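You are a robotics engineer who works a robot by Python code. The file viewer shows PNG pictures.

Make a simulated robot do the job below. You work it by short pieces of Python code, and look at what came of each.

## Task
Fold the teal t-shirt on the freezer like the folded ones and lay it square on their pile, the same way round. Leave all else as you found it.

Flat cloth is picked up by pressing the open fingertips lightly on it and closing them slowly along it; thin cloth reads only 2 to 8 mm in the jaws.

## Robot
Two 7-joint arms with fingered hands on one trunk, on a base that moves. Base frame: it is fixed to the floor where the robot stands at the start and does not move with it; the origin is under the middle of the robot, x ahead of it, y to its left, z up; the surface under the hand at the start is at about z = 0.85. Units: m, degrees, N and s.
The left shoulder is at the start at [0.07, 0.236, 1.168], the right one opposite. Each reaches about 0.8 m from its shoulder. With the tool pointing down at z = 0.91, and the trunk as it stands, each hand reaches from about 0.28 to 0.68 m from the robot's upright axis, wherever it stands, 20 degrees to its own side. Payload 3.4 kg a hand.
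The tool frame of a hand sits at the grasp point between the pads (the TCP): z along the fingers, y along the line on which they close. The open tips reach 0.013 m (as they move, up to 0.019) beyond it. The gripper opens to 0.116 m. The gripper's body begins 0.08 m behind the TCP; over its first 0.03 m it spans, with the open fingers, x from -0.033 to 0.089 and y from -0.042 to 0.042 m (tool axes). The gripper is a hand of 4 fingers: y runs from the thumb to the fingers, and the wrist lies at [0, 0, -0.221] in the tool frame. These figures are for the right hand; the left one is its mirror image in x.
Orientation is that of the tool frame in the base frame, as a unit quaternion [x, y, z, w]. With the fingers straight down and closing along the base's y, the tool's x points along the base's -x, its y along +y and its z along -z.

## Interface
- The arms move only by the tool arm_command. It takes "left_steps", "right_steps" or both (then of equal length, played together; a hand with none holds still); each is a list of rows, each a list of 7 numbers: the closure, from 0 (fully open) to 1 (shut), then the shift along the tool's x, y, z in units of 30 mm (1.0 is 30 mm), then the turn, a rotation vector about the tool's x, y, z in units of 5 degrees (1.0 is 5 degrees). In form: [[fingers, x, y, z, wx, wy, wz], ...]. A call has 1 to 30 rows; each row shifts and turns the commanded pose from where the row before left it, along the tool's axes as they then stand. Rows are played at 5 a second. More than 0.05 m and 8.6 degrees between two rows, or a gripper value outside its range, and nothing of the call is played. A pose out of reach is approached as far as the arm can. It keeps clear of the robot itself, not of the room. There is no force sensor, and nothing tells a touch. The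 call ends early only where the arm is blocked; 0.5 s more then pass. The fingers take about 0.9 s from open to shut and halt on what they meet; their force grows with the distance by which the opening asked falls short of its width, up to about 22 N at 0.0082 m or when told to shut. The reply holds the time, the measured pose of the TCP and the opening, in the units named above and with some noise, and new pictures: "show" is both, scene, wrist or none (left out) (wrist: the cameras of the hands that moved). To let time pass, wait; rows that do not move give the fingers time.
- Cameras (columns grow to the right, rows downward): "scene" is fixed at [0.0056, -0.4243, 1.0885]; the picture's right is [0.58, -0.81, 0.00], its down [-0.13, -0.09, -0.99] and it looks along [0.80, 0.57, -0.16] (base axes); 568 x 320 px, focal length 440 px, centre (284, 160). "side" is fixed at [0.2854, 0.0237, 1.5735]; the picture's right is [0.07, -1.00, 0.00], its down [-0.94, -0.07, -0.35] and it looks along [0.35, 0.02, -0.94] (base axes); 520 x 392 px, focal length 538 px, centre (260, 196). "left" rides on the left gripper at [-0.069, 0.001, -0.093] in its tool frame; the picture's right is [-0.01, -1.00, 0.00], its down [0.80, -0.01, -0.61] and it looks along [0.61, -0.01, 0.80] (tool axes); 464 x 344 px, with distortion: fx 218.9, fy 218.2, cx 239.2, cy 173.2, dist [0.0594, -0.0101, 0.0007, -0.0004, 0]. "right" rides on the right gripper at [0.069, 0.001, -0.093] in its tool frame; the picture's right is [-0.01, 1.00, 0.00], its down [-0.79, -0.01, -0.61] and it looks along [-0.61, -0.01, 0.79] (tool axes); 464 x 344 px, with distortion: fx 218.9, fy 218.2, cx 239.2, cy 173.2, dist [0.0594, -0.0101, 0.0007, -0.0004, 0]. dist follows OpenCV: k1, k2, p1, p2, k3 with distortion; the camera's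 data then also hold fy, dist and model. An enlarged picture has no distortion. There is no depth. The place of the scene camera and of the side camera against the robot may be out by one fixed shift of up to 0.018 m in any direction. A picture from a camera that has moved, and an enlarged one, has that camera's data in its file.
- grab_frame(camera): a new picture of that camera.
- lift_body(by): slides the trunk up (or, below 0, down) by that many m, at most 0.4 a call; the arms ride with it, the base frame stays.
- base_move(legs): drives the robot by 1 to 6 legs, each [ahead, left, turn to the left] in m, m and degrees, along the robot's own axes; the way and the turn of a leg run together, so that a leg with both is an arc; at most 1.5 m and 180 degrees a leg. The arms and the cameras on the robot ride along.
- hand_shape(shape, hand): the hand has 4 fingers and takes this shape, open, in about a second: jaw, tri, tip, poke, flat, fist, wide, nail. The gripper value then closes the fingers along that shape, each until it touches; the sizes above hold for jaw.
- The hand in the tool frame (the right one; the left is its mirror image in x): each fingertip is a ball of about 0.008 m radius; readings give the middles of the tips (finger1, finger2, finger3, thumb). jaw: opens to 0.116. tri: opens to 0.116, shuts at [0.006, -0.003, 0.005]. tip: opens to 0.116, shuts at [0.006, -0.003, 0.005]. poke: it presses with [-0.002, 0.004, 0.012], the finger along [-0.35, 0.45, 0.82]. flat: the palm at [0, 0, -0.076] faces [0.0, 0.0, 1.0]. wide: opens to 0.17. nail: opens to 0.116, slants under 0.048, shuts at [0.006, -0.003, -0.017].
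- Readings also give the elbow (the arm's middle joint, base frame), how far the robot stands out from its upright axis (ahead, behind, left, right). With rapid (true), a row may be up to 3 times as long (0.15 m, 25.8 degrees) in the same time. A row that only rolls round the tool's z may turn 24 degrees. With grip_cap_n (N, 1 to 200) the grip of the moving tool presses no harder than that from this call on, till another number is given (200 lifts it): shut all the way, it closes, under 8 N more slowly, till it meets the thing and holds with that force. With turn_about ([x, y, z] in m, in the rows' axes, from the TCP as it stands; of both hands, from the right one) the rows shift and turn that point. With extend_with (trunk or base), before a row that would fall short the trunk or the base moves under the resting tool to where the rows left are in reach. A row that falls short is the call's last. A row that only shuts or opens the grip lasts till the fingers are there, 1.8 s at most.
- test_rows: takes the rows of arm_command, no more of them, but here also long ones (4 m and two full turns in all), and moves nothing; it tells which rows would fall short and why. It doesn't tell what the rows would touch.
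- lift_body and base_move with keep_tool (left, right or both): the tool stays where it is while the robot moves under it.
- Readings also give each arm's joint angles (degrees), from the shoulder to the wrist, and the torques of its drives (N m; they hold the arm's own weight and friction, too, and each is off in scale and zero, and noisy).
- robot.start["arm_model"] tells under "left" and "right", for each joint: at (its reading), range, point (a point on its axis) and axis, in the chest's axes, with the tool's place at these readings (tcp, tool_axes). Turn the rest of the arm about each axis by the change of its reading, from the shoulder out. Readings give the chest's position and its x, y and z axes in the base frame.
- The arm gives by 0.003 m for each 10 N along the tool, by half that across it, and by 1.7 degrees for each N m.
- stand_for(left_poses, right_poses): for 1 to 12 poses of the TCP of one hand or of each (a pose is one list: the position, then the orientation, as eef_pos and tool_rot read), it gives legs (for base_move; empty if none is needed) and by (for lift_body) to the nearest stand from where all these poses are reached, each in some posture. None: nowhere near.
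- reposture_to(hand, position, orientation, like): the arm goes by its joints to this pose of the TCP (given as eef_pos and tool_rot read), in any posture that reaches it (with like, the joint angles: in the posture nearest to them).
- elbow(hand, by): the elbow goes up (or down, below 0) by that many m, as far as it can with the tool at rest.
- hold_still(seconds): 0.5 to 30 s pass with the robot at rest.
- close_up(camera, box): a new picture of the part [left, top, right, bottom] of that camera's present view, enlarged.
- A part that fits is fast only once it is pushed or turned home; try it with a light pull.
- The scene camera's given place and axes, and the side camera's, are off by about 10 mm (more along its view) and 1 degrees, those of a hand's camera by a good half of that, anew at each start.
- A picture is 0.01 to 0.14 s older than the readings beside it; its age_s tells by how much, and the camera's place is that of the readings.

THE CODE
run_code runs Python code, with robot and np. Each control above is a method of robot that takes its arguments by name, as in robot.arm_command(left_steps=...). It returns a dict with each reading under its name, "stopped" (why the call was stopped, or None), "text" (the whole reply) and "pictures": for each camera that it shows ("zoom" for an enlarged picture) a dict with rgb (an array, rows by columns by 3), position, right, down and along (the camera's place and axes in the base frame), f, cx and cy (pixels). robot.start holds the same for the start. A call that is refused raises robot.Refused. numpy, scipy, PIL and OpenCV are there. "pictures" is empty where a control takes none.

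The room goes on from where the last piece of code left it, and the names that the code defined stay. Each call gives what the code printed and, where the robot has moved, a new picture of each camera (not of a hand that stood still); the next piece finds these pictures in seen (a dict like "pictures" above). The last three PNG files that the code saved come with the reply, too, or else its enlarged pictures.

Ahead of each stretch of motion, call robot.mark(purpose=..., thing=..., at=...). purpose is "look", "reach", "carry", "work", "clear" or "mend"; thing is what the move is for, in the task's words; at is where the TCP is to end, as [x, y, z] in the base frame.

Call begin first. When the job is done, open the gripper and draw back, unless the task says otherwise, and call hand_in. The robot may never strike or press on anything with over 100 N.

Request:
begin()

```text
The code runs in /workdir/runs/start0.
time_s: 0.0
left_eef_pos: [0.5428, 0.1705, 1.014]
left_tool_rot: [0.0, 1.0, 0.0, -0.001]
left_gripper_width: 0.1162
left_shape: jaw
left_fingertips: [[-0.0178, 0.0658, 0.0047], [0.0194, 0.0661, 0.0049], [0.0192, -0.0659, 0.0048], [-0.0188, -0.0664, 0.0049]]
left_joint angles: [82.1, 31.5, -65.6, 80.0, -100.7, 108.5, -44.7]
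left_joint torques: [10.56, 0.27, 7.25, 1.19, 0.01, -0.17, 0.0]
left_elbow: [0.3181, 0.361, 1.1425]
right_eef_pos: [0.4723, -0.2278, 1.0249]
right_tool_rot: [0.0, 1.0, 0.0, -0.001]
right_gripper_width: 0.1159
right_shape: jaw
right_fingertips: [[0.0184, 0.0656, 0.0054], [-0.0191, 0.0659, 0.0049], [-0.019, -0.0659, 0.0056], [0.0188, -0.0657, 0.0051]]
right_joint angles: [72.0, 46.8, -53.1, 102.4, -97.9, 115.2, 139.8]
right_joint torques: [11.13, 1.1, 6.27, 0.31, -0.03, -0.11, 0.1]
right_elbow: [0.272, -0.4218, 1.1229]
trunk travel left (down, up): [-0.675, 0.265]
robot x, y, heading: [0.0005, -0.0033, -0.0]
stands out: [0.639, 0.263, 0.432, 0.497]
chest position: [0.0041, -0.0005, 1.1675]
chest axes: [[1.0, 0.0, -0.0032], [0.0, 1.0, 0.0003], [0.0032, -0.0003, 1.0]]
at 0 s; pictures: scene, right, left, side
```

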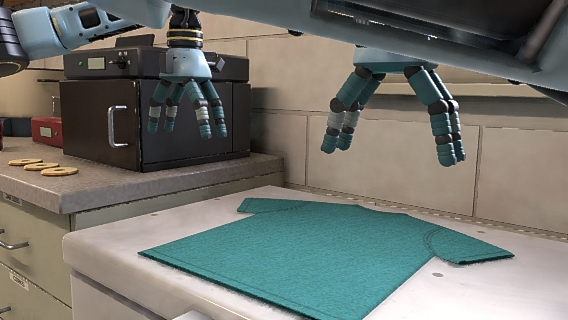

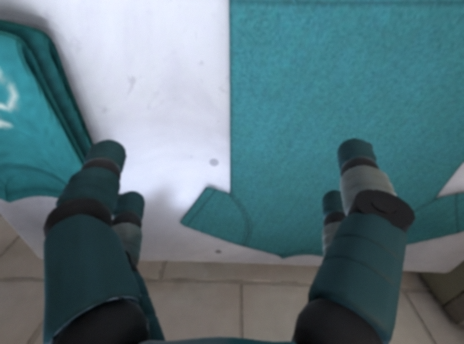

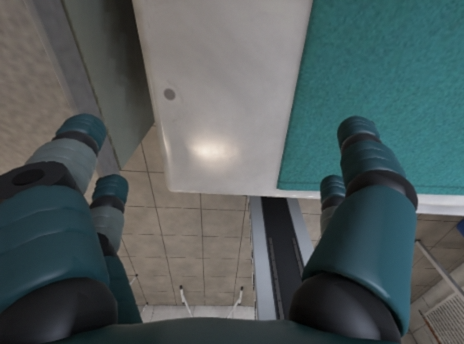

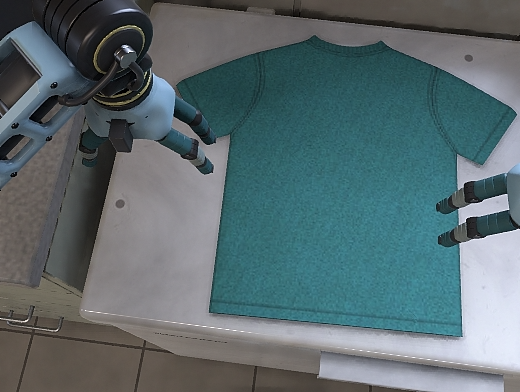

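```python
import numpy as np, cv2
from PIL import Image
print(robot.start.keys())
for k,v in robot.start['pictures'].items():
    print(k,{a:(b if a!='rgb' else b.shape) for a,b in v.items()})
print(robot.start['arm_model'])
for k in ['right','side','scene']:
    im=robot.start['pictures'][k]['rgb']
    Image.fromarray(im).resize((im.shape[1]*3,im.shape[0]*3),Image.LANCZOS).save(k+'_big.png')
```

```text
dict_keys(['stopped', 'text', 'time_s', 'left_eef_pos', 'left_tool_rot', 'left_gripper_width', 'left_shape', 'left_fingertips', 'left_joint angles', 'left_joint torques', 'left_elbow', 'right_eef_pos', 'right_tool_rot', 'right_gripper_width', 'right_shape', 'right_fingertips', 'right_joint angles', 'right_joint torques', 'right_elbow', 'trunk travel left (down, up)', 'robot x, y, heading', 'stands out', 'chest position', 'chest axes', 'pictures', 'arm_model'])
scene {'position': array([ 0.0056, -0.4243,  1.0885]), 'right': array([ 0.5812, -0.8138,  0.    ]), 'down': array([-0.1264, -0.0903, -0.9879]), 'along': array([ 0.8039,  0.5741, -0.1554]), 'f': 439.6, 'cx': 284.0, 'cy': 160.0, 'age_s': 0.12, 'rgb': (320, 568, 3)}
right {'position': array([ 0.4055, -0.2255,  1.1175]), 'right': array([ 0.0091,  1.    , -0.0018]), 'down': array([ 0.7953, -0.0062,  0.6062]), 'along': array([ 0.6061, -0.0069, -0.7953]), 'f': 218.9, 'cx': 239.2, 'cy': 173.2, 'fy': 218.2, 'dist': array([ 0.0594, -0.0101,  0.0007, -0.0004,  0.    ]), 'model': 'radial', 'age_s': 0.121, 'rgb': (344, 464, 3)}
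left {'position': array([0.6121, 0.1724, 1.1069]), 'right': array([ 0.0098, -1.    , -0.0021]), 'down': array([-0.7949, -0.0091,  0.6067]), 'along': array([-0.6067, -0.0044, -0.7949]), 'f': 218.9, 'cx': 239.2, 'cy': 173.2, 'fy': 218.2, 'dist': array([ 0.0594, -0.0101,  0.0007, -0.0004,  0.    ]), 'model': 'radial', 'age_s': 0.127, 'rgb': (344, 464, 3)}
side {'position': array([0.2854, 0.0237, 1.5735]), 'right': array([ 0.0707, -0.9975,  0.    ]), 'down': array([-0.9355, -0.0663, -0.3471]), 'along': array([ 0.3463,  0.0245, -0.9378]), 'f': 538.5, 'cx': 260.0, 'cy': 196.0, 'age_s': 0.134, 'rgb': (392, 520, 3)}
{'left': {'at': [82.08, 31.51, -65.61, 80.05, -100.74, 108.46, -44.67], 'range': [[-66.0, 170.0], [-23.0, 147.0], [-147.0, 147.0], [2.0, 144.0], [-164.0, 164.0], [-115.0, 115.0], [-172.0, 172.0]], 'point': [[0.0662, 0.1695, 0.0003], [0.0662, 0.2364, 0.0002], [0.1355, 0.2793, -0.0092], [0.3124, 0.3571, -0.0213], [0.3983, 0.3102, 0.0048], [0.5356, 0.1711, 0.0709], [0.5359, 0.1711, 0.0159]], 'axis': [[0.0, -1.0, 0.0003], [0.1346, 0.0003, 0.9909], [-0.8447, -0.5227, 0.1149], [0.0912, -0.3523, -0.9314], [-0.6654, 0.6743, -0.3202], [0.7109, 0.7033, 0.0038], [-0.0054, 0.0001, 1.0]], 'slides': [False, False, False, False, False, False, False], 'tcp': [0.5368, 0.1711, -0.1505], 'tool_axes': [[-1.0, -0.0003, -0.0054], [-0.0003, 1.0, -0.0001], [0.0054, -0.0001, -1.0]]}, 'right': {'at': [72.01, 46.79, -53.1, 102.38, -97.92, 115.23, 139.78], 'range': [[-66.0, 170.0], [-23.0, 147.0], [-147.0, 147.0], [2.0, 144.0], [-164.0, 164.0], [-115.0, 115.0], [-172.0, 172.0]], 'point': [[0.0662, -0.1688, 0.0004], [0.0662, -0.2357, 0.0004], [0.1197, -0.2956, -0.0168], [0.2657, -0.4194, -0.0455], [0.345, -0.3693, -0.0073], [0.465, -0.2267, 0.0812], [0.4653, -0.2267, 0.0262]], 'axis': [[0.0, -1.0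, 0.0003], [-0.3058, -0.0003, -0.9521], [0.6519, -0.7289, -0.2091], [-0.1722, -0.4108, 0.8953], [0.5815, 0.6912, 0.429], [-0.7638, 0.6454, -0.0046], [0.0055, -0.0007, -1.0]], 'slides': [False, False, False, False, False, False, False], 'tcp': [0.4662, -0.2268, -0.1402], 'tool_axes': [[-1.0, -0.0003, -0.0055], [-0.0003, 1.0, -0.0007], [0.0055, -0.0007, -1.0]]}}
at 0 s; pictures: right_big.png, side_big.png, scene_big.png
```

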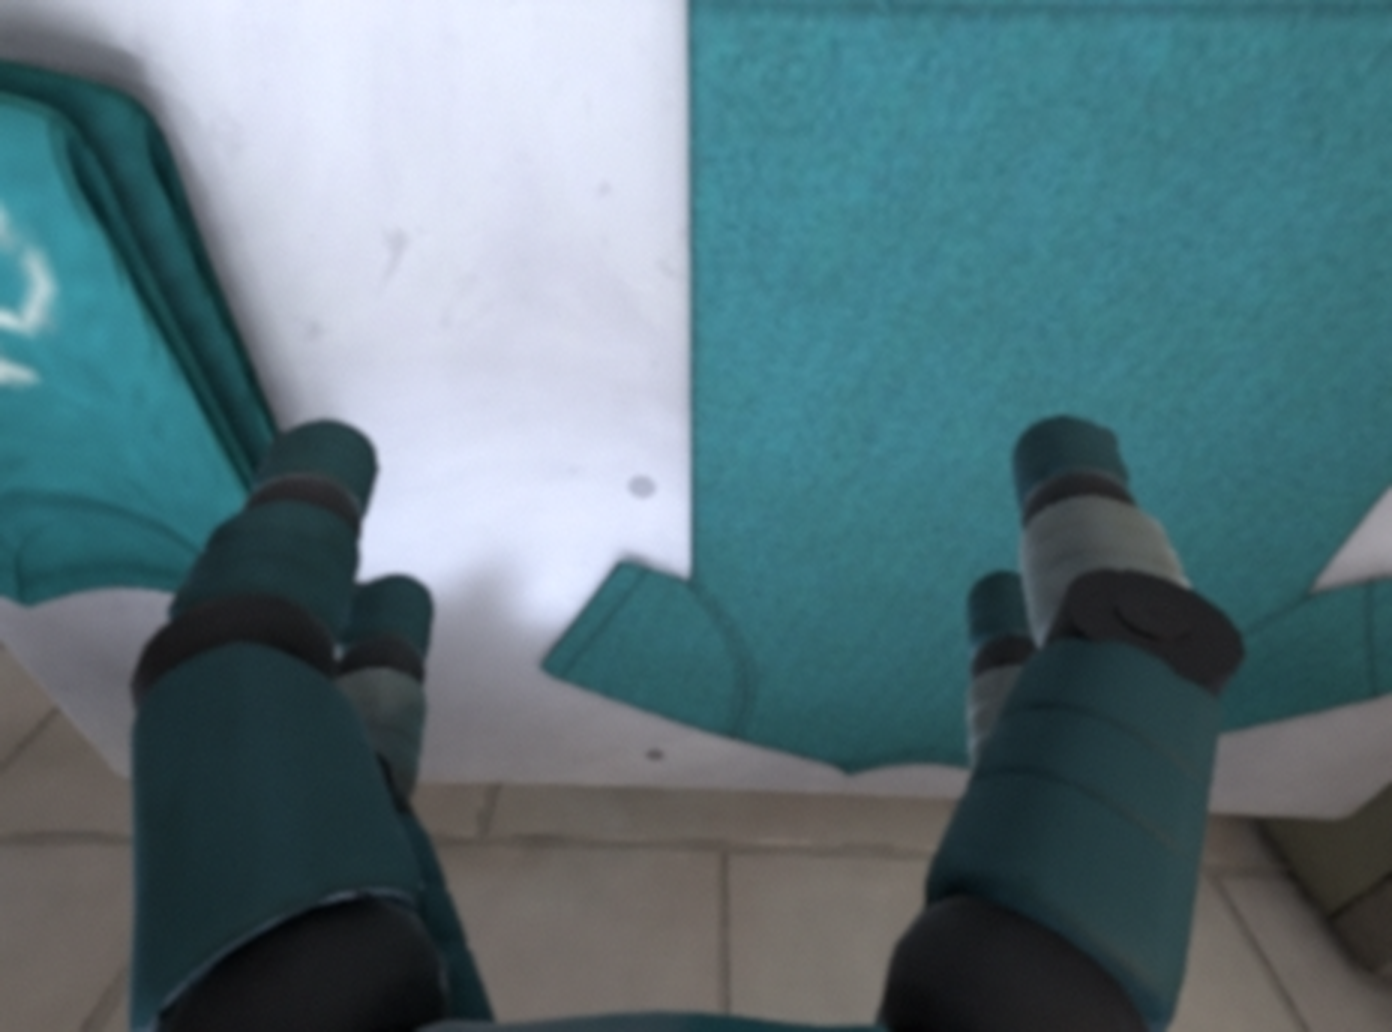

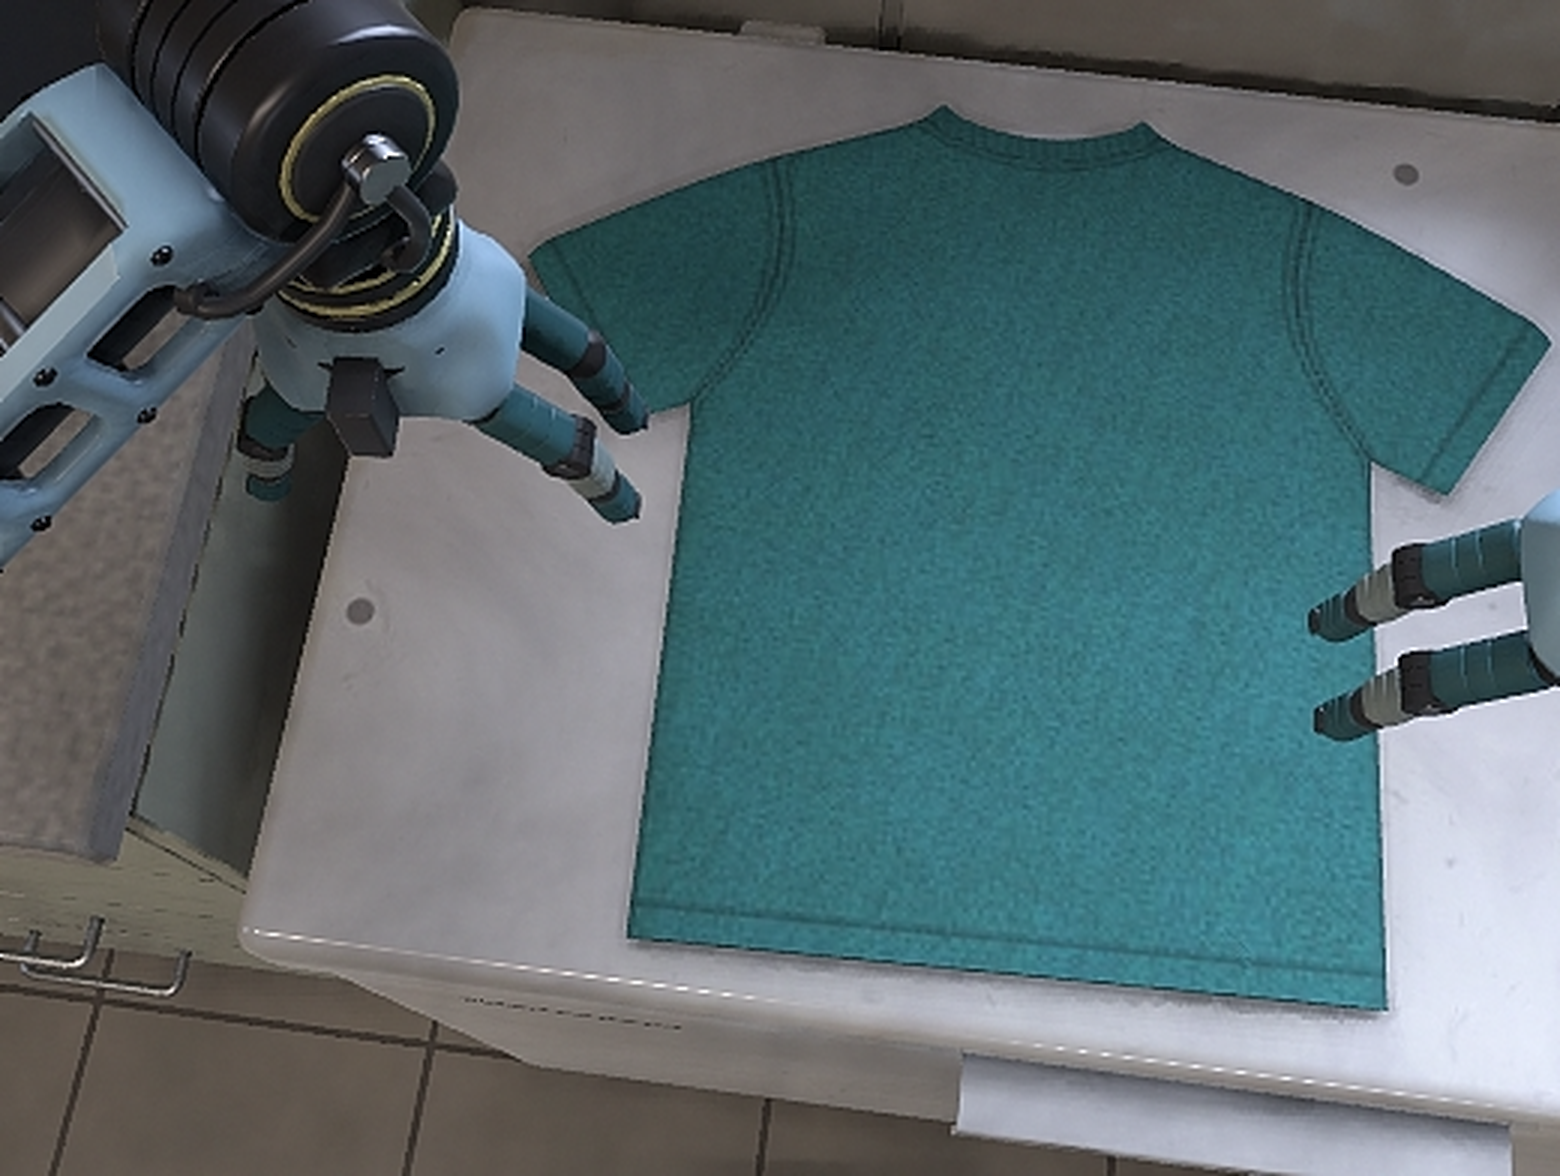

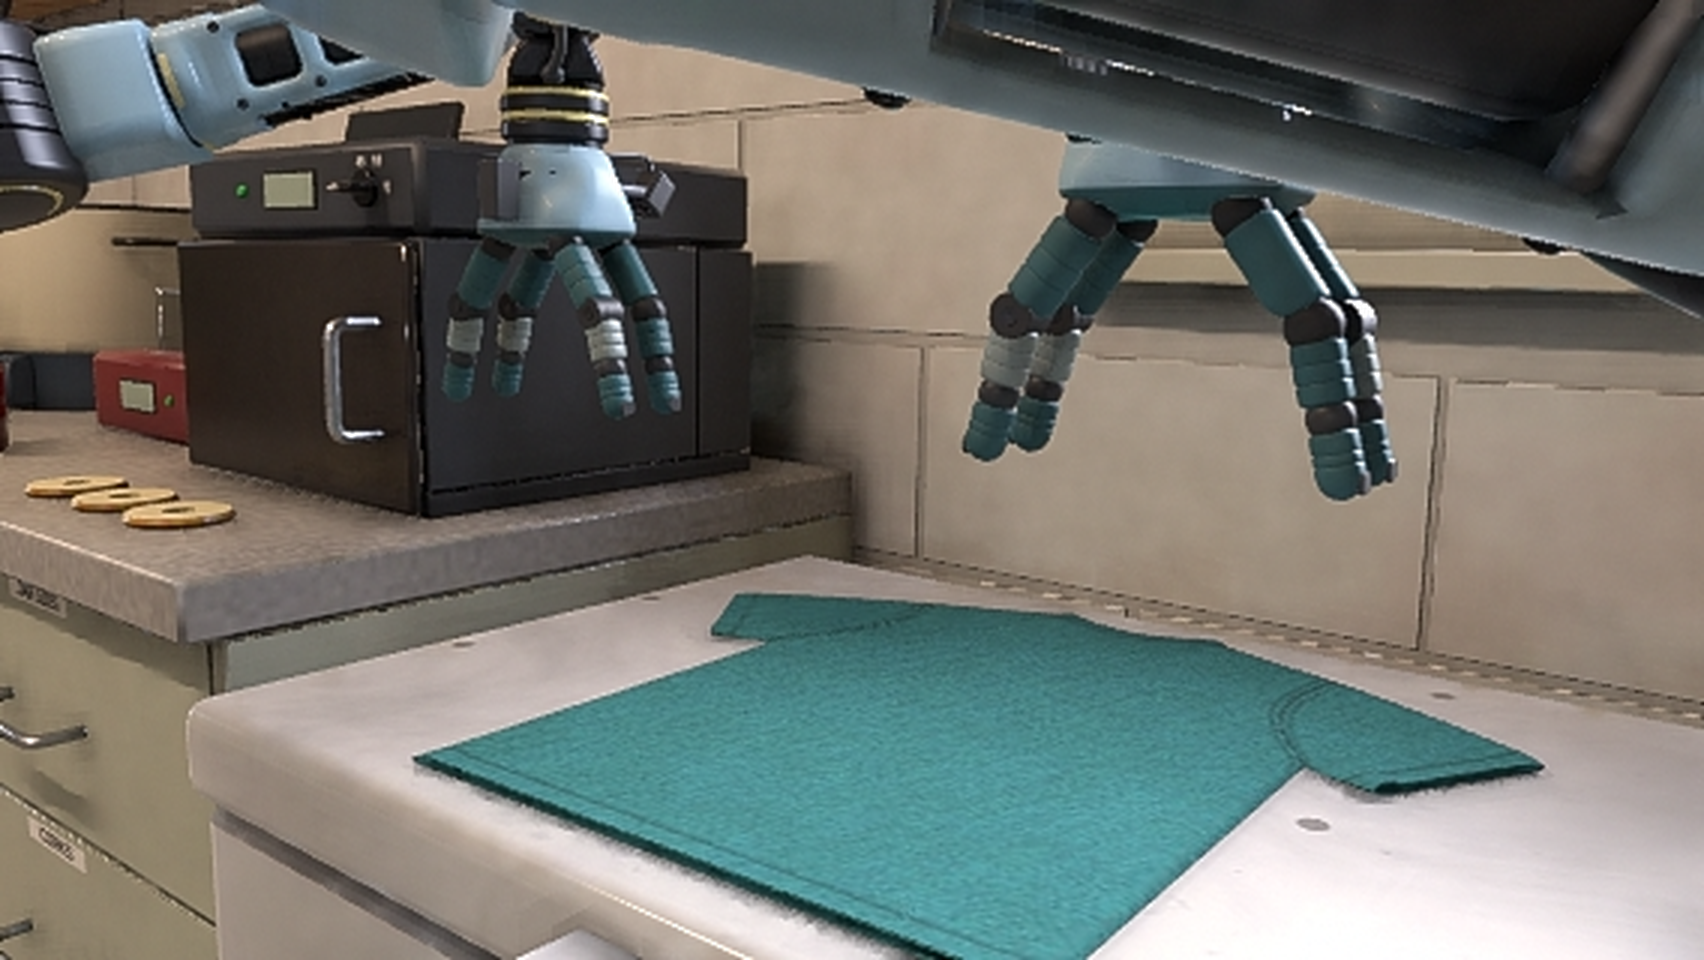

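```python
from scipy.spatial.transform import Rotation as Rot
def ray(p,u,v):
    if 'dist' in p and p['dist'] is not None:
        K=np.array([[p['f'],0,p['cx']],[0,p.get('fy',p['f']),p['cy']],[0,0,1]])
        xy=cv2.undistortPoints(np.array([[[u,v]]],float),K,np.array(p['dist'],float)).ravel()
    else:
        xy=[(u-p['cx'])/p['f'],(v-p['cy'])/p['f']]
    d=np.array(p['right'])*xy[0]+np.array(p['down'])*xy[1]+np.array(p['along'])
    return np.array(p['position'],float),d/np.linalg.norm(d)
def onz(p,u,v,z):
    o,d=ray(p,u,v); return o+d*(z-o[2])/d[2]
def proj(p,P):
    P=np.asarray(P,float); q=P-np.array(p['position'])
    X=q@np.array(p['right']);Y=q@np.array(p['down']);Z=q@np.array(p['along'])
    Z=np.where(Z<1e-3,np.nan,Z)
    x=X/Z;y=Y/Z
    if 'dist' in p and p['dist'] is not None:
        k1,k2,p1,p2,k3=p['dist']; r2=x*x+y*y
        r2=np.where(r2>3.5,np.nan,r2)
        f=1+k1*r2+k2*r2*r2+k3*r2**3
        x,y=x*f+2*p1*x*y+p2*(r2+2*x*x),y*f+p1*(r2+2*y*y)+2*p2*x*y
    return np.stack([p['f']*x+p['cx'],p.get('fy',p['f'])*y+p['cy']],-1)
def tri(obs):
    A=np.zeros((3,3));b=np.zeros(3);rs=[]
    for p,u,v in obs:
        o,d=ray(p,u,v);M=np.eye(3)-np.outer(d,d);A+=M;b+=M@o;rs.append((o,M))
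    X=np.linalg.solve(A,b);return X,[float(np.linalg.norm(M@(X-o))) for o,M in rs]
def ortho(p,z,xr=(0.25,0.85),yr=(-0.75,0.35),res=0.001,name=None,grid=0.05):
    xs=np.arange(xr[1],xr[0],-res);ys=np.arange(yr[1],yr[0],-res)
    Y,X=np.meshgrid(ys,xs);P=np.stack([X,Y,np.full_like(X,z)],-1)
    uv=np.nan_to_num(proj(p,P),nan=-10).astype(np.float32)-0.5
    im=cv2.remap(p['rgb'],uv[...,0],uv[...,1],cv2.INTER_CUBIC)
    im=np.ascontiguousarray(im)
    if grid:
        ov=im.copy()
        for x in np.arange(np.ceil(xr[0]/grid)*grid,xr[1],grid):
            r=int(round((xr[1]-x)/res));cv2.line(ov,(0,r),(im.shape[1],r),(255,255,0),1);cv2.putText(im,'%.2f'%x,(2,r-2),0,0.4,(255,0,0),1);cv2.putText(ov,'%.2f'%x,(2,r-2),0,0.4,(255,0,0),1)
        for y in np.arange(np.ceil(yr[0]/grid)*grid,yr[1],grid):
            c=int(round((yr[1]-y)/res));cv2.line(ov,(c,0),(c,im.shape[0]),(255,255,0),1);cv2.putText(im,'%.2f'%y,(c+2,12),0,0.4,(255,0,0),1);cv2.putText(ov,'%.2f'%y,(c+2,12),0,0.4,(255,0,0),1)
        im=cv2.addWeighted(im,0.7,ov,0.3,0)
    if name: Image.fromarray(im).save(name)
    return im
S=robot.start['pictures']
pts={'hemL':[('side',628/3,937/3),('scene',415/3,760/3),('left',277,188)],
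 'pitR':[('side',1370/3,459/3),('scene',1303/3,767/3),('right',691/3,581/3)],
 'cuffRlow':[('side',1447/3,495/3),('scene',1378/3,788/3),('right',624/3,562/3)],
 'cuffRtop':[('side',1551/3,344/3),('scene',1544/3,767/3),('right',541/3,665/3)],
 'neckR':[('side',1144/3,122/3),('scene',1220/3,641/3),('right',848/3,773/3)],
 'pitL':[('side',691/3,402/3),('scene',764/3,642/3),('right',1312/3,592/3)],
 'dot':[('side',1406/3,174/3),('scene',1442/3,695/3),('right',655/3,754/3)],
 'dot2':[('scene',1313/3,824/3),('right',642/3,486/3)],
 'dotL':[('side',359/3,611/3),('scene',462/3,645/3),('left',169.5,94.5)],
}
for k,o in pts.items():
    X,e=tri([(S[c],u,v) for c,u,v in o]);print(k,X.round(4),np.round(e,4),[onz(S[c],u,v,0.85).round(3)[:2] for c,u,v in o])
ortho(S['side'],0.853,name='o_side.png');ortho(S['right'],0.853,name='o_right.png');ortho(S['left'],0.853,name='o_left.png')
```

```text
hemL [0.384  0.1058 0.8496] [0.0077 0.004  0.0061] [array([0.384, 0.098]), array([0.387, 0.114]), array([0.388, 0.112])]
pitR [ 0.6458 -0.2432  0.8481] [0.0038 0.0025 0.0059] [array([ 0.641, -0.242]), array([ 0.634, -0.246]), array([ 0.652, -0.243])]
cuffRlow [ 0.6297 -0.2799  0.8502] [0.0054 0.0029 0.0064] [array([ 0.624, -0.279]), array([ 0.627, -0.283]), array([ 0.638, -0.278])]
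cuffRtop [ 0.7174 -0.339   0.8466] [0.0035 0.0023 0.0052] [array([ 0.711, -0.337]), array([ 0.702, -0.342]), array([ 0.721, -0.337])]
neckR [ 0.8332 -0.1342  0.8498] [0.0018 0.0026 0.0044] [array([ 0.831, -0.133]), array([ 0.827, -0.134]), array([ 0.838, -0.137])]
pitL [0.6508 0.0948 0.8512] [0.0031 0.0095 0.0106] [array([0.648, 0.094]), array([0.652, 0.108]), array([0.66, 0.09])]
dot [ 0.8139 -0.2731  0.8457] [0.0021 0.0023 0.0042] [array([ 0.808, -0.27 ]), array([ 0.792, -0.277]), array([ 0.815, -0.273])]
dot2 [ 0.5942 -0.265   0.8398] [0.0016 0.0016] [array([ 0.568, -0.271]), array([ 0.588, -0.265])]
dotL [0.5267 0.2478 0.8521] [0.0069 0.0048 0.0047] [array([0.527, 0.241]), array([0.532, 0.263]), array([0.529, 0.252])]
at 0 s; pictures: o_side.png, o_right.png, o_left.png
```

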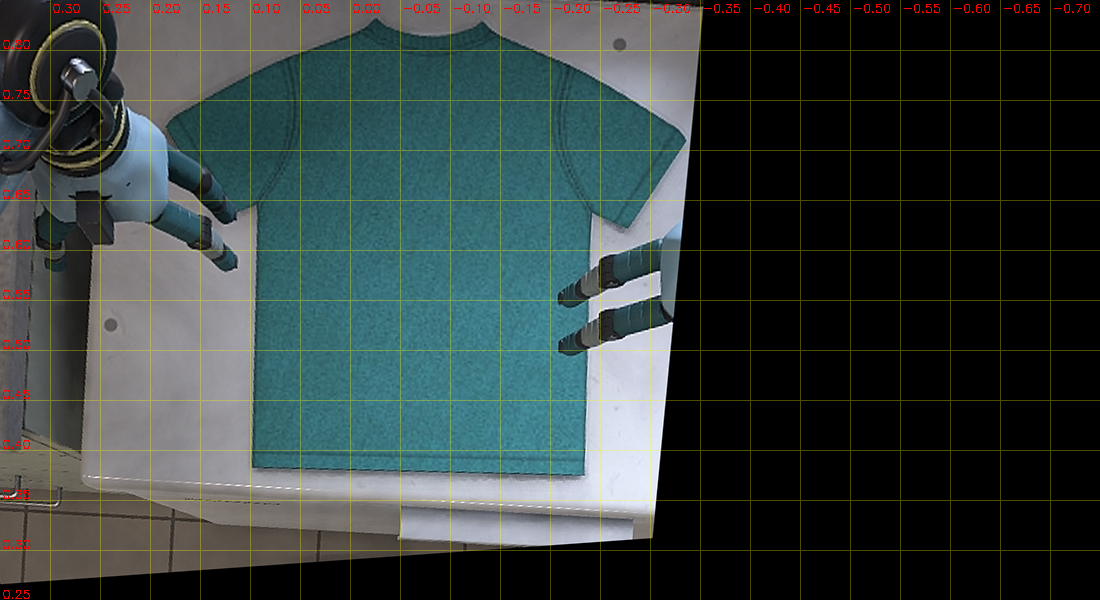

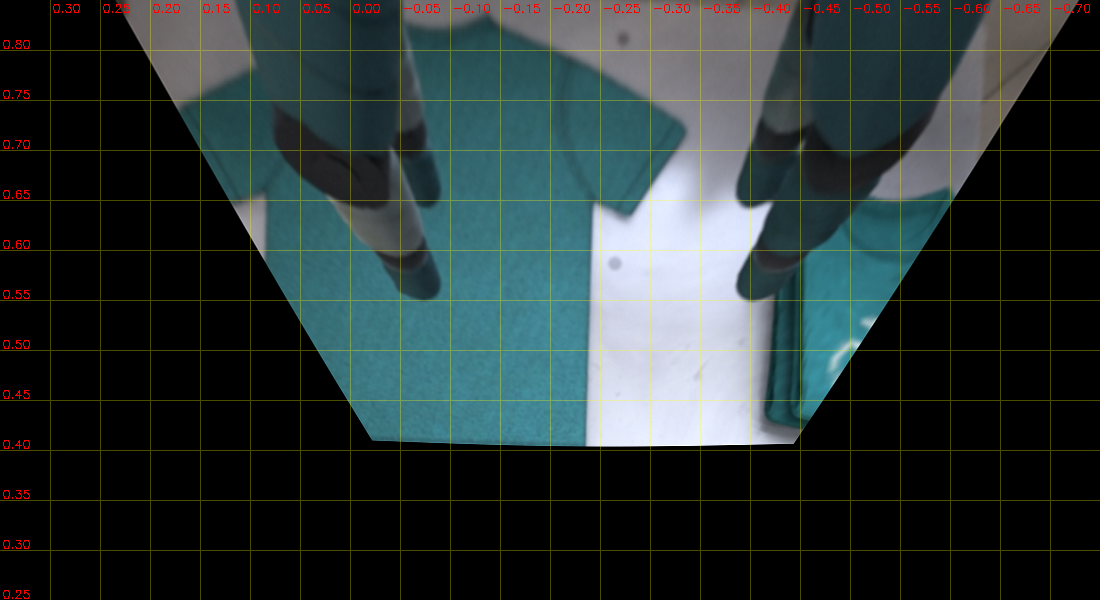

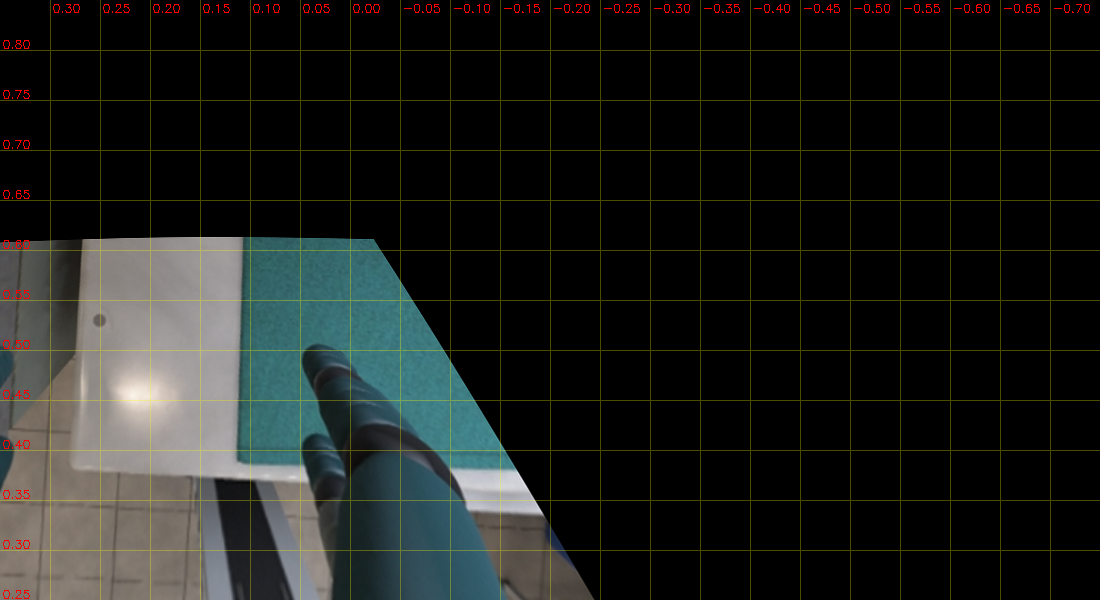

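```python
r=robot.close_up(camera='right',box=[0,0,130,110]);z1=r['pictures']['zoom'];print({a:(b if a!='rgb' else b.shape) for a,b in z1.items()})
r=robot.close_up(camera='right',box=[0,100,130,220]);z2=r['pictures']['zoom']
r=robot.close_up(camera='scene',box=[380,190,568,320]);z3=r['pictures']['zoom']
```

```text
{'position': array([ 0.4055, -0.2255,  1.1175]), 'right': array([ 0.0091,  1.    , -0.0018]), 'down': array([ 0.7953, -0.0062,  0.6062]), 'along': array([ 0.6061, -0.0069, -0.7953]), 'f': 713.4, 'cx': 742.3, 'cy': 544.3, 'age_s': 0.121, 'rgb': (348, 464, 3)}
at 0 s; pictures: 002_zoom.png, 003_zoom.png, 004_zoom.png
```

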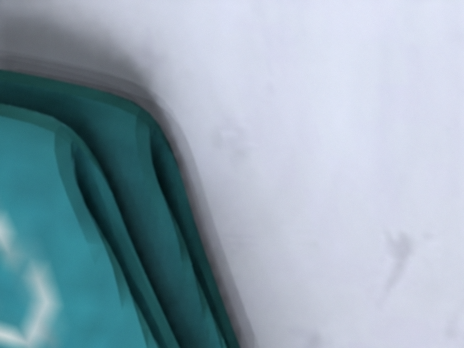

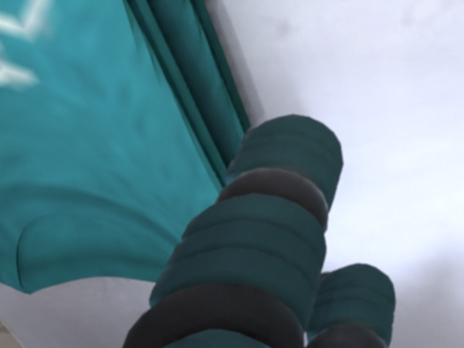

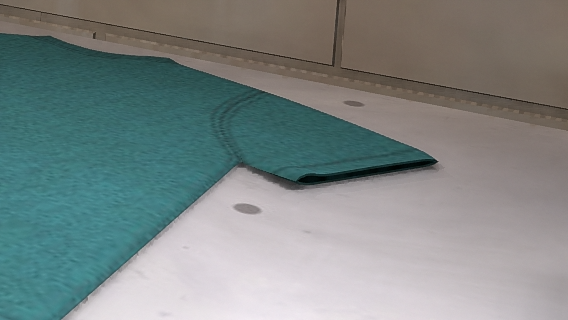

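```python
r=robot.close_up(camera='left',box=[160,170,360,330]);z1=r['pictures']['zoom']
r=robot.close_up(camera='side',box=[60,280,300,392]);z2=r['pictures']['zoom']
r=robot.close_up(camera='side',box=[280,280,520,392]);z3=r['pictures']['zoom']
p=S['side']
for u in (0,130,260,390,520): print(u,onz(p,u,392,0).round(3),onz(p,u,392,0.3).round(3))
for u,v in [(530,1062),(760,1095),(950,1120)]: print('foot',onz(p,u/3,v/3,0.0).round(3),onz(p,u/3,v/3,0.05).round(3))
for u,v in [(245,945),(760,1035),(1500,1125)]: print('lid',onz(p,u/3,v/3,0.83).round(3))
for u,v in [(955,1132),(1400,1175)]: print('handle',onz(p,u/3,v/3,0.8).round(3))
print([m for m in dir(robot) if not m.startswith('_')])
```

```text
0 [0.244 0.736 0.   ] [0.251 0.601 0.3  ]
130 [0.269 0.38  0.   ] [0.272 0.312 0.3  ]
260 [0.294 0.024 0.   ] [0.292 0.024 0.3  ]
390 [ 0.319 -0.332  0.   ] [ 0.313 -0.264  0.3  ]
520 [ 0.344 -0.688  0.   ] [ 0.333 -0.552  0.3  ]
foot [0.378 0.265 0.   ] [0.375 0.257 0.05 ]
foot [0.363 0.048 0.   ] [0.361 0.047 0.05 ]
foot [ 0.354 -0.129  0.   ] [ 0.352 -0.124  0.05 ]
lid [0.371 0.273 0.83 ]
lid [0.348 0.037 0.83 ]
lid [ 0.333 -0.288  0.83 ]
handle [ 0.314 -0.054  0.8  ]
handle [ 0.31  -0.254  0.8  ]
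['Refused', 'start']
at 0 s; pictures: 005_zoom.png, 006_zoom.png, 007_zoom.png
```

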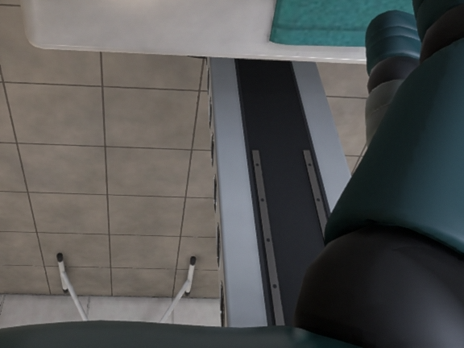

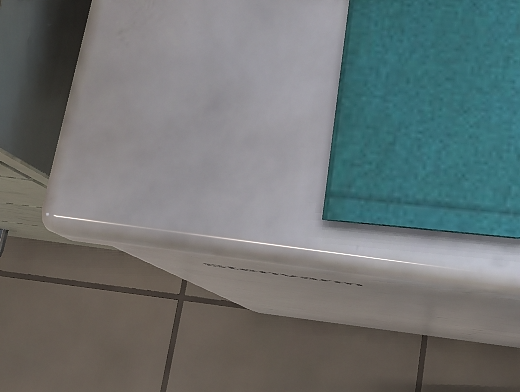

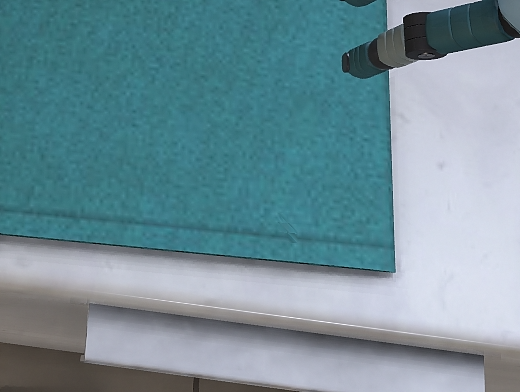

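```python
from scipy.optimize import least_squares
AM=robot.start['arm_model']
def fk(h,q,chest=(0.004,0,1.1675),yaw=0):
    m=AM[h];R=np.eye(3);t=np.zeros(3);pts=[]
    for i in range(7):
        a=np.array(m['axis'][i]);a=a/np.linalg.norm(a);p=np.array(m['point'][i])
        pts.append(R@p+t)
        Ri=Rot.from_rotvec(a*np.radians(q[i]-m['at'][i])).as_matrix()
        t=t+R@(p-Ri@p);R=R@Ri
    P=R@np.array(m['tcp'])+t;Rt=R@np.array(m['tool_axes']).T
    C=Rot.from_euler('z',yaw,degrees=True).as_matrix()
    return C@P+np.array(chest),C@Rt,np.array(pts)@C.T+np.array(chest)
def ik(h,P,R,q0=None,chest=(0.004,0,1.1675),yaw=0,w=0.00002):
    m=AM[h];q0=np.array(m['at'] if q0 is None else q0,float);rg=np.array(m['range'])
    q0=np.clip(q0,rg[:,0]+1.01,rg[:,1]-1.01)
    def f(q):
        p,Rr,_=fk(h,q,chest,yaw)
        return np.r_[p-P,0.2*Rot.from_matrix(Rr@R.T).as_rotvec(),w*(q-q0)]
    s=least_squares(f,q0,bounds=(rg[:,0]+1,rg[:,1]-1),max_nfev=40)
    return s.x,np.linalg.norm(s.fun[:6])
R0=np.array([[-1,0,0],[0,1,0],[0,0,-1]],float)
def Rz(a):return Rot.from_euler('z',a,degrees=True).as_matrix()
def Ry(a):return Rot.from_euler('y',a,degrees=True).as_matrix()
def Rx(a):return Rot.from_euler('x',a,degrees=True).as_matrix()
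# fwd: fingers point ahead (+x); side: fingers point to +y
def ori(yaw=0,fwd=0,side=0): return Rx(side)@Ry(-fwd)@Rz(yaw)@R0
print(ori(0,30,0)[:,2],ori(0,0,30)[:,2])
for h in ('left','right'):
    for yaw in (-90,-45,45,90):
        q,e=ik(h,np.array(robot.start[h+'_eef_pos']),ori(yaw));print(h,yaw,q.round(0),round(e,4))
for bx in (0,0.05,0.09):
  for cz in (1.1675,1.08):
    ch=(0.004+bx,-0.07,cz)
    for nm,h,P,R in [('sleeve',"right",(0.70,-0.31,0.86),ori(-45,f_,0)) for f_ in (0,15,30)]+[('sleeve end','right',(0.70,0.0,0.87),ori(-45,f_,0)) for f_ in (0,15,30)]+[('shoulder','right',(0.80,-0.15,0.87),ori(0,f_,0)) for f_ in (15,30,45)]:
        q,e=ik(h,np.array(P),R,chest=ch);print(bx,cz,nm,R[:,2].round(2),q.round(0),round(e,4))
```

```text
[ 0.5        0.        -0.8660254] [ 0.         0.5       -0.8660254]
left -90 [  84.   32.  -69.   79.  -98.  107. -135.] 0.0
left -45 [  83.   31.  -68.   79. -100.  107.  -90.] 0.0
left 45 [  80.   30.  -63.   79. -103.  110.   -0.] 0.0
left 90 [  78.   29.  -60.   79. -106.  112.   44.] 0.0
right -90 [  20.    6.    6.  123. -163.  114.  171.] 0.1381
right -45 [ 71.  47. -52.  96. -98. 114. 171.] 0.0362
right 45 [ 73.  47. -55. 102. -97. 114.  94.] 0.0
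right 90 [ 74.  48. -56. 102. -96. 113.  49.] 0.0
0 1.1675 sleeve [ 0.  0. -1.] [  80.    6.  -80.   11. -102.   75.  140.] 0.0379
0 1.1675 sleeve [ 0.26  0.   -0.97] [  77.    8.  -67.   15. -116.   69.  142.] 0.0004
0 1.1675 sleeve [ 0.5   0.   -0.87] [  63.   28.  -61.   58. -132.   63.  162.] 0.0
0 1.1675 sleeve end [ 0.  0. -1.] [ 81. -20. -87.  11. -99.  66. 167.] 0.0853
0 1.1675 sleeve end [ 0.26  0.   -0.97] [  78.  -22.  -79.   11. -117.   60.  171.] 0.053
0 1.1675 sleeve end [ 0.5   0.   -0.87] [  70.  -22.  -43.   18. -163.   57.  171.] 0.027
0 1.1675 shoulder [ 0.26  0.   -0.97] [  80.   -7.  -91.   11. -100.   51.  111.] 0.0839
0 1.1675 shoulder [ 0.5   0.   -0.87] [  78.   -7.  -92.   11. -106.   42.  116.] 0.0526
0 1.1675 shoulder [ 0.71  0.   -0.71] [  74.   -8.  -80.   11. -130.   33.  125.] 0.0266
0 1.08 sleeve [ 0.  0. -1.] [ 89.   6. -86.  11. -94.  83. 140.] 0.0335
0 1.08 sleeve [ 0.26  0.   -0.97] [  82.   15.  -64.   30. -117.   81.  148.] 0.0001
0 1.08 sleeve [ 0.5   0.   -0.87] [  70.   30.  -59.   64. -129.   73.  163.] 0.0
0 1.08 sleeve end [ 0.  0. -1.] [ 90. -20. -87.  11. -95.  74. 167.] 0.0812
0 1.08 sleeve end [ 0.26  0.   -0.97] [  88.  -22.  -80.   12. -110.   68.  169.] 0.0477
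0 1.08 sleeve end [ 0.5   0.   -0.87] [  79.  -22.  -47.   20. -154.   67.  171.] 0.0195
0 1.08 shoulder [ 0.26  0.   -0.97] [ 88.  -7. -94.  11. -93.  59. 110.] 0.0775
0 1.08 shoulder [ 0.5   0.   -0.87] [  86.   -8.  -86.   11. -107.   51.  113.] 0.0437
0 1.08 shoulder [ 0.71  0.   -0.71] [  82.   -9.  -72.   12. -131.   43.  120.] 0.0135
0.05 1.1675 sleeve [ 0.  0. -1.] [  79.    6.  -72.   12. -109.   82.  140.] 0.0043
0.05 1.1675 sleeve [ 0.26  0.   -0.97] [  65.   28.  -62.   59. -123.   78.  160.] 0.0
0.05 1.1675 sleeve [ 0.5   0.   -0.87] [  55.   37.  -58.   79. -135.   68.  170.] 0.0
0.05 1.1675 sleeve end [ 0.  0. -1.] [  79.  -22.  -73.   11. -114.   73.  168.] 0.0544
0.05 1.1675 sleeve end [ 0.26  0.   -0.97] [  75.  -22.  -60.   16. -136.   69.  171.] 0.023
0.05 1.1675 sleeve end [ 0.5   0.   -0.87] [  67.  -22.  -43.   25. -163.   67.  171.] 0.0203
0.05 1.1675 shoulder [ 0.26  0.   -0.97] [  80.   -8.  -80.   11. -109.   59.  111.] 0.048
0.05 1.1675 shoulder [ 0.5   0.   -0.87] [  78.   -9.  -82.   12. -115.   50.  116.] 0.015
0.05 1.1675 shoulder [ 0.71  0.   -0.71] [  70.    4.  -78.   38. -143.   47.  140.] 0.0
0.05 1.08 sleeve [ 0.  0. -1.] [  86.    8.  -66.   16. -113.   93.  142.] 0.0003
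0.05 1.08 sleeve [ 0.26  0.   -0.97] [  73.   30.  -59.   63. -120.   88.  161.] 0.0
0.05 1.08 sleeve [ 0.5   0.   -0.87] [  63.   39.  -55.   83. -130.   79.  170.] 0.0
0.05 1.08 sleeve end [ 0.  0. -1.] [  89.  -22.  -74.   11. -107.   81.  168.] 0.0508
0.05 1.08 sleeve end [ 0.26  0.   -0.97] [  86.  -22.  -67.   16. -123.   77.  171.] 0.0185
0.05 1.08 sleeve end [ 0.5   0.   -0.87] [  74.  -22.  -40.   31. -163.   79.  171.] 0.0174
0.05 1.08 shoulder [ 0.26  0.   -0.97] [ 90.  -8. -94.  11. -92.  66. 110.] 0.0427
0.05 1.08 shoulder [ 0.5   0.   -0.87] [  86.   -9.  -79.   12. -114.   60.  114.] 0.0076
0.05 1.08 shoulder [ 0.71  0.   -0.71] [  77.    8.  -74.   49. -140.   58.  137.] 0.0
0.09 1.1675 sleeve [ 0.  0. -1.] [  69.   24.  -63.   50. -116.   91.  156.] 0.0
0.09 1.1675 sleeve [ 0.26  0.   -0.97] [  60.   36.  -59.   76. -124.   82.  167.] 0.0
0.09 1.1675 sleeve [ 0.5   0.   -0.87] [  43.   40.  -46.   91. -142.   75.  171.] 0.0
0.09 1.1675 sleeve end [ 0.  0. -1.] [ 81. -22. -88.  14. -98.  77. 171.] 0.0306
0.09 1.1675 sleeve end [ 0.26  0.   -0.97] [  65.  -22.  -37.   31. -163.   82.  171.] 0.0092
0.09 1.1675 sleeve end [ 0.5   0.   -0.87] [  57.  -14.  -45.   49. -163.   79.  171.] 0.0353
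0.09 1.1675 shoulder [ 0.26  0.   -0.97] [  80.   -9.  -84.   12. -105.   64.  112.] 0.0204
0.09 1.1675 shoulder [ 0.5   0.   -0.87] [  73.    4.  -74.   40. -130.   62.  130.] 0.0
0.09 1.1675 shoulder [ 0.71  0.   -0.71] [  66.   14.  -76.   61. -151.   56.  148.] 0.0
0.09 1.08 sleeve [ 0.  0. -1.] [  77.   26.  -61.   54. -113.  101.  158.] 0.0
0.09 1.08 sleeve [ 0.26  0.   -0.97] [  68.   37.  -57.   79. -120.   92.  167.] 0.0
0.09 1.08 sleeve [ 0.5   0.   -0.87] [  52.   41.  -44.   96. -135.   85.  171.] 0.0
0.09 1.08 sleeve end [ 0.  0. -1.] [ 91. -22. -88.  14. -92.  85. 171.] 0.0273
0.09 1.08 sleeve end [ 0.26  0.   -0.97] [  71.  -22.  -33.   37. -163.   94.  171.] 0.0085
0.09 1.08 sleeve end [ 0.5   0.   -0.87] [  63.  -15.  -41.   56. -163.   91.  171.] 0.031
0.09 1.08 shoulder [ 0.26  0.   -0.97] [ 90.  -9. -90.  12. -95.  73. 111.] 0.0158
0.09 1.08 shoulder [ 0.5   0.   -0.87] [  80.    7.  -71.   47. -128.   72.  130.] 0.0
0.09 1.08 shoulder [ 0.71  0.   -0.71] [  73.   17.  -72.   68. -145.   66.  144.] 0.0
at 0 s; pictures: none, as the robot has not moved
```

```python
def pose(P,R): return [float(x) for x in P]+[float(x) for x in Rot.from_matrix(R).as_quat()]
for fw in (0,15,30):
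    r=robot.stand_for(right_poses=[pose((0.71,-0.31,0.86),ori(0,fw)),pose((0.71,-0.16,1.0),ori(0,fw)),pose((0.71,-0.02,0.87),ori(0,fw))],left_poses=[pose((0.40,-0.22,0.86),ori(0)),pose((0.40,-0.10,0.87),ori(0))])
    print(fw,r['text'])
r=robot.stand_for(right_poses=[pose((0.80,-0.15,0.87),ori(0,30))],left_poses=[pose((0.80,0.0,0.87),ori(0,30))]);print(r['text'])
```

```text
0 legs: None
by: None
15 legs: None
by: None
30 legs: None
by: None
legs: None
by: None
at 0 s; pictures: scene, side
```

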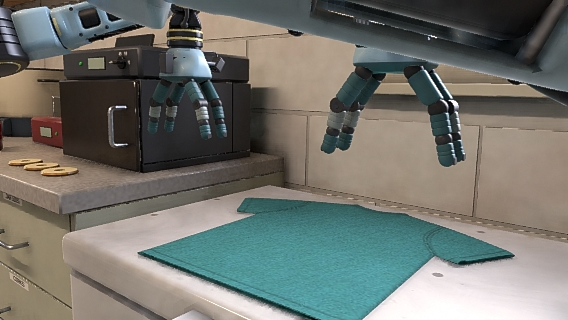

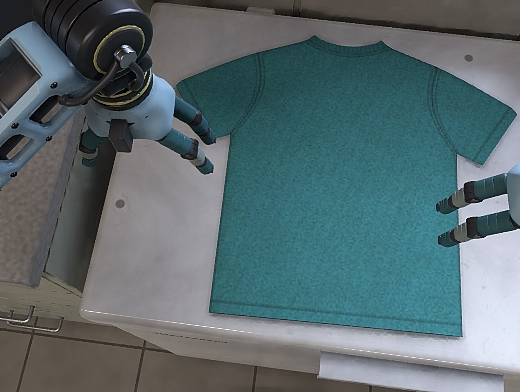

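```python
for x in (0.66,0.69,0.72,0.75,0.78,0.82):
    r=robot.stand_for(right_poses=[pose((x,-0.24,0.87),ori(0,0))])
    print(x,r['text'].replace('\n',' '))
for fw in (30,45,60):
    r=robot.stand_for(right_poses=[pose((0.80,-0.15,0.87),ori(0,fw))])
    print(fw,r['text'].replace('\n',' '))
```

```text
0.66 legs: [[0.075, 0.075, 0.0], [0.0, 0.0, 15.0]] by: -0.1
0.69 legs: [[0.075, 0.075, 0.0], [0.0, 0.0, 30.0]] by: 0.0
0.72 legs: [[0.075, 0.075, 0.0], [0.0, 0.0, 30.0]] by: -0.1
0.75 legs: [[0.075, 0.075, 0.0], [0.0, 0.0, 30.0]] by: -0.1
0.78 legs: [[0.075, 0.075, 0.0], [0.0, 0.0, 30.0]] by: -0.1
0.82 legs: None by: None
30 legs: [[0.075, 0.075, 0.0], [0.0, 0.0, 30.0]] by: 0.0
45 legs: [[0.075, 0.075, 0.0], [0.0, 0.0, 15.0]] by: 0.0
60 legs: [[0.075, 0.075, 0.0]] by: -0.2
at 0 s; pictures: scene, side
```

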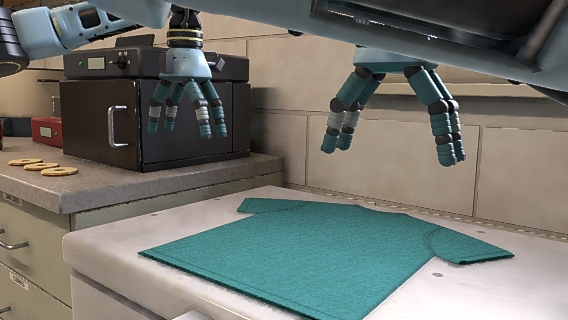

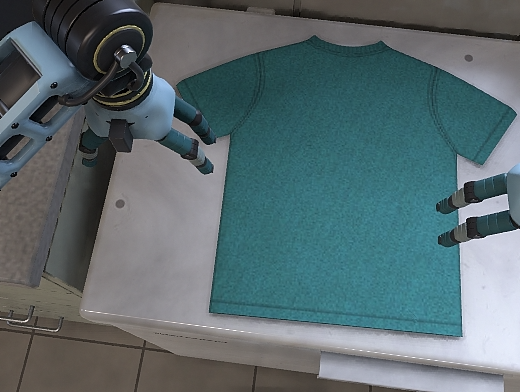

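```python
def tips(r,h):
    R=Rot.from_quat(r[h+'_tool_rot']).as_matrix();return np.array(r[h+'_eef_pos'])+np.array(r[h+'_fingertips'])@R.T
def mark_pts(p,Ps,name,sc=2,rad=0.008):
    im=cv2.resize(p['rgb'],None,fx=sc,fy=sc,interpolation=cv2.INTER_CUBIC)
    for P in Ps:
        uv=proj(p,P)
        if np.isfinite(uv).all():
            d=(np.array(P)-p['position'])@p['along']
            cv2.circle(im,tuple(int(round(x*sc)) for x in uv),max(2,int(p['f']*rad/d*sc)),(255,255,0),1)
    Image.fromarray(im).save(name);return im
T=np.r_[tips(robot.start,'left'),tips(robot.start,'right')]
za=robot.close_up(camera='side',box=[70,100,230,220])['pictures']['zoom']
zb=robot.close_up(camera='side',box=[410,170,520,260])['pictures']['zoom']
zc=robot.close_up(camera='scene',box=[130,60,480,190])['pictures']['zoom']
mark_pts(za,T,'a.png');mark_pts(zb,T,'b.png');mark_pts(zc,T,'c.png',sc=3)
for z in (za,zb,zc): print(proj(z,T).round(1))
```

```text
[[  82.1  102.6]
 [  62.8  197.1]
 [ 435.4  220.8]
 [ 448.1  123.8]
 [1219.9  456.4]
 [1214.   348.1]
 [1611.1  375.4]
 [1626.1  484.9]]
[[-1329.9  -168.8]
 [-1355.9   -42.2]
 [ -856.5   -10.4]
 [ -839.4  -140.4]
 [  195.    305.4]
 [  187.1   160.2]
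 [  719.3   196.9]
 [  739.3   343.6]]
[[ 66.8 172.9]
 [ 40.7 175.5]
 [123.9 182.8]
 [149.9 179.8]
 [314.5 200.1]
 [338.8 194.3]
 [513.6 209.6]
 [496.1 215.9]]
at 0 s; pictures: a.png, b.png, c.png
```

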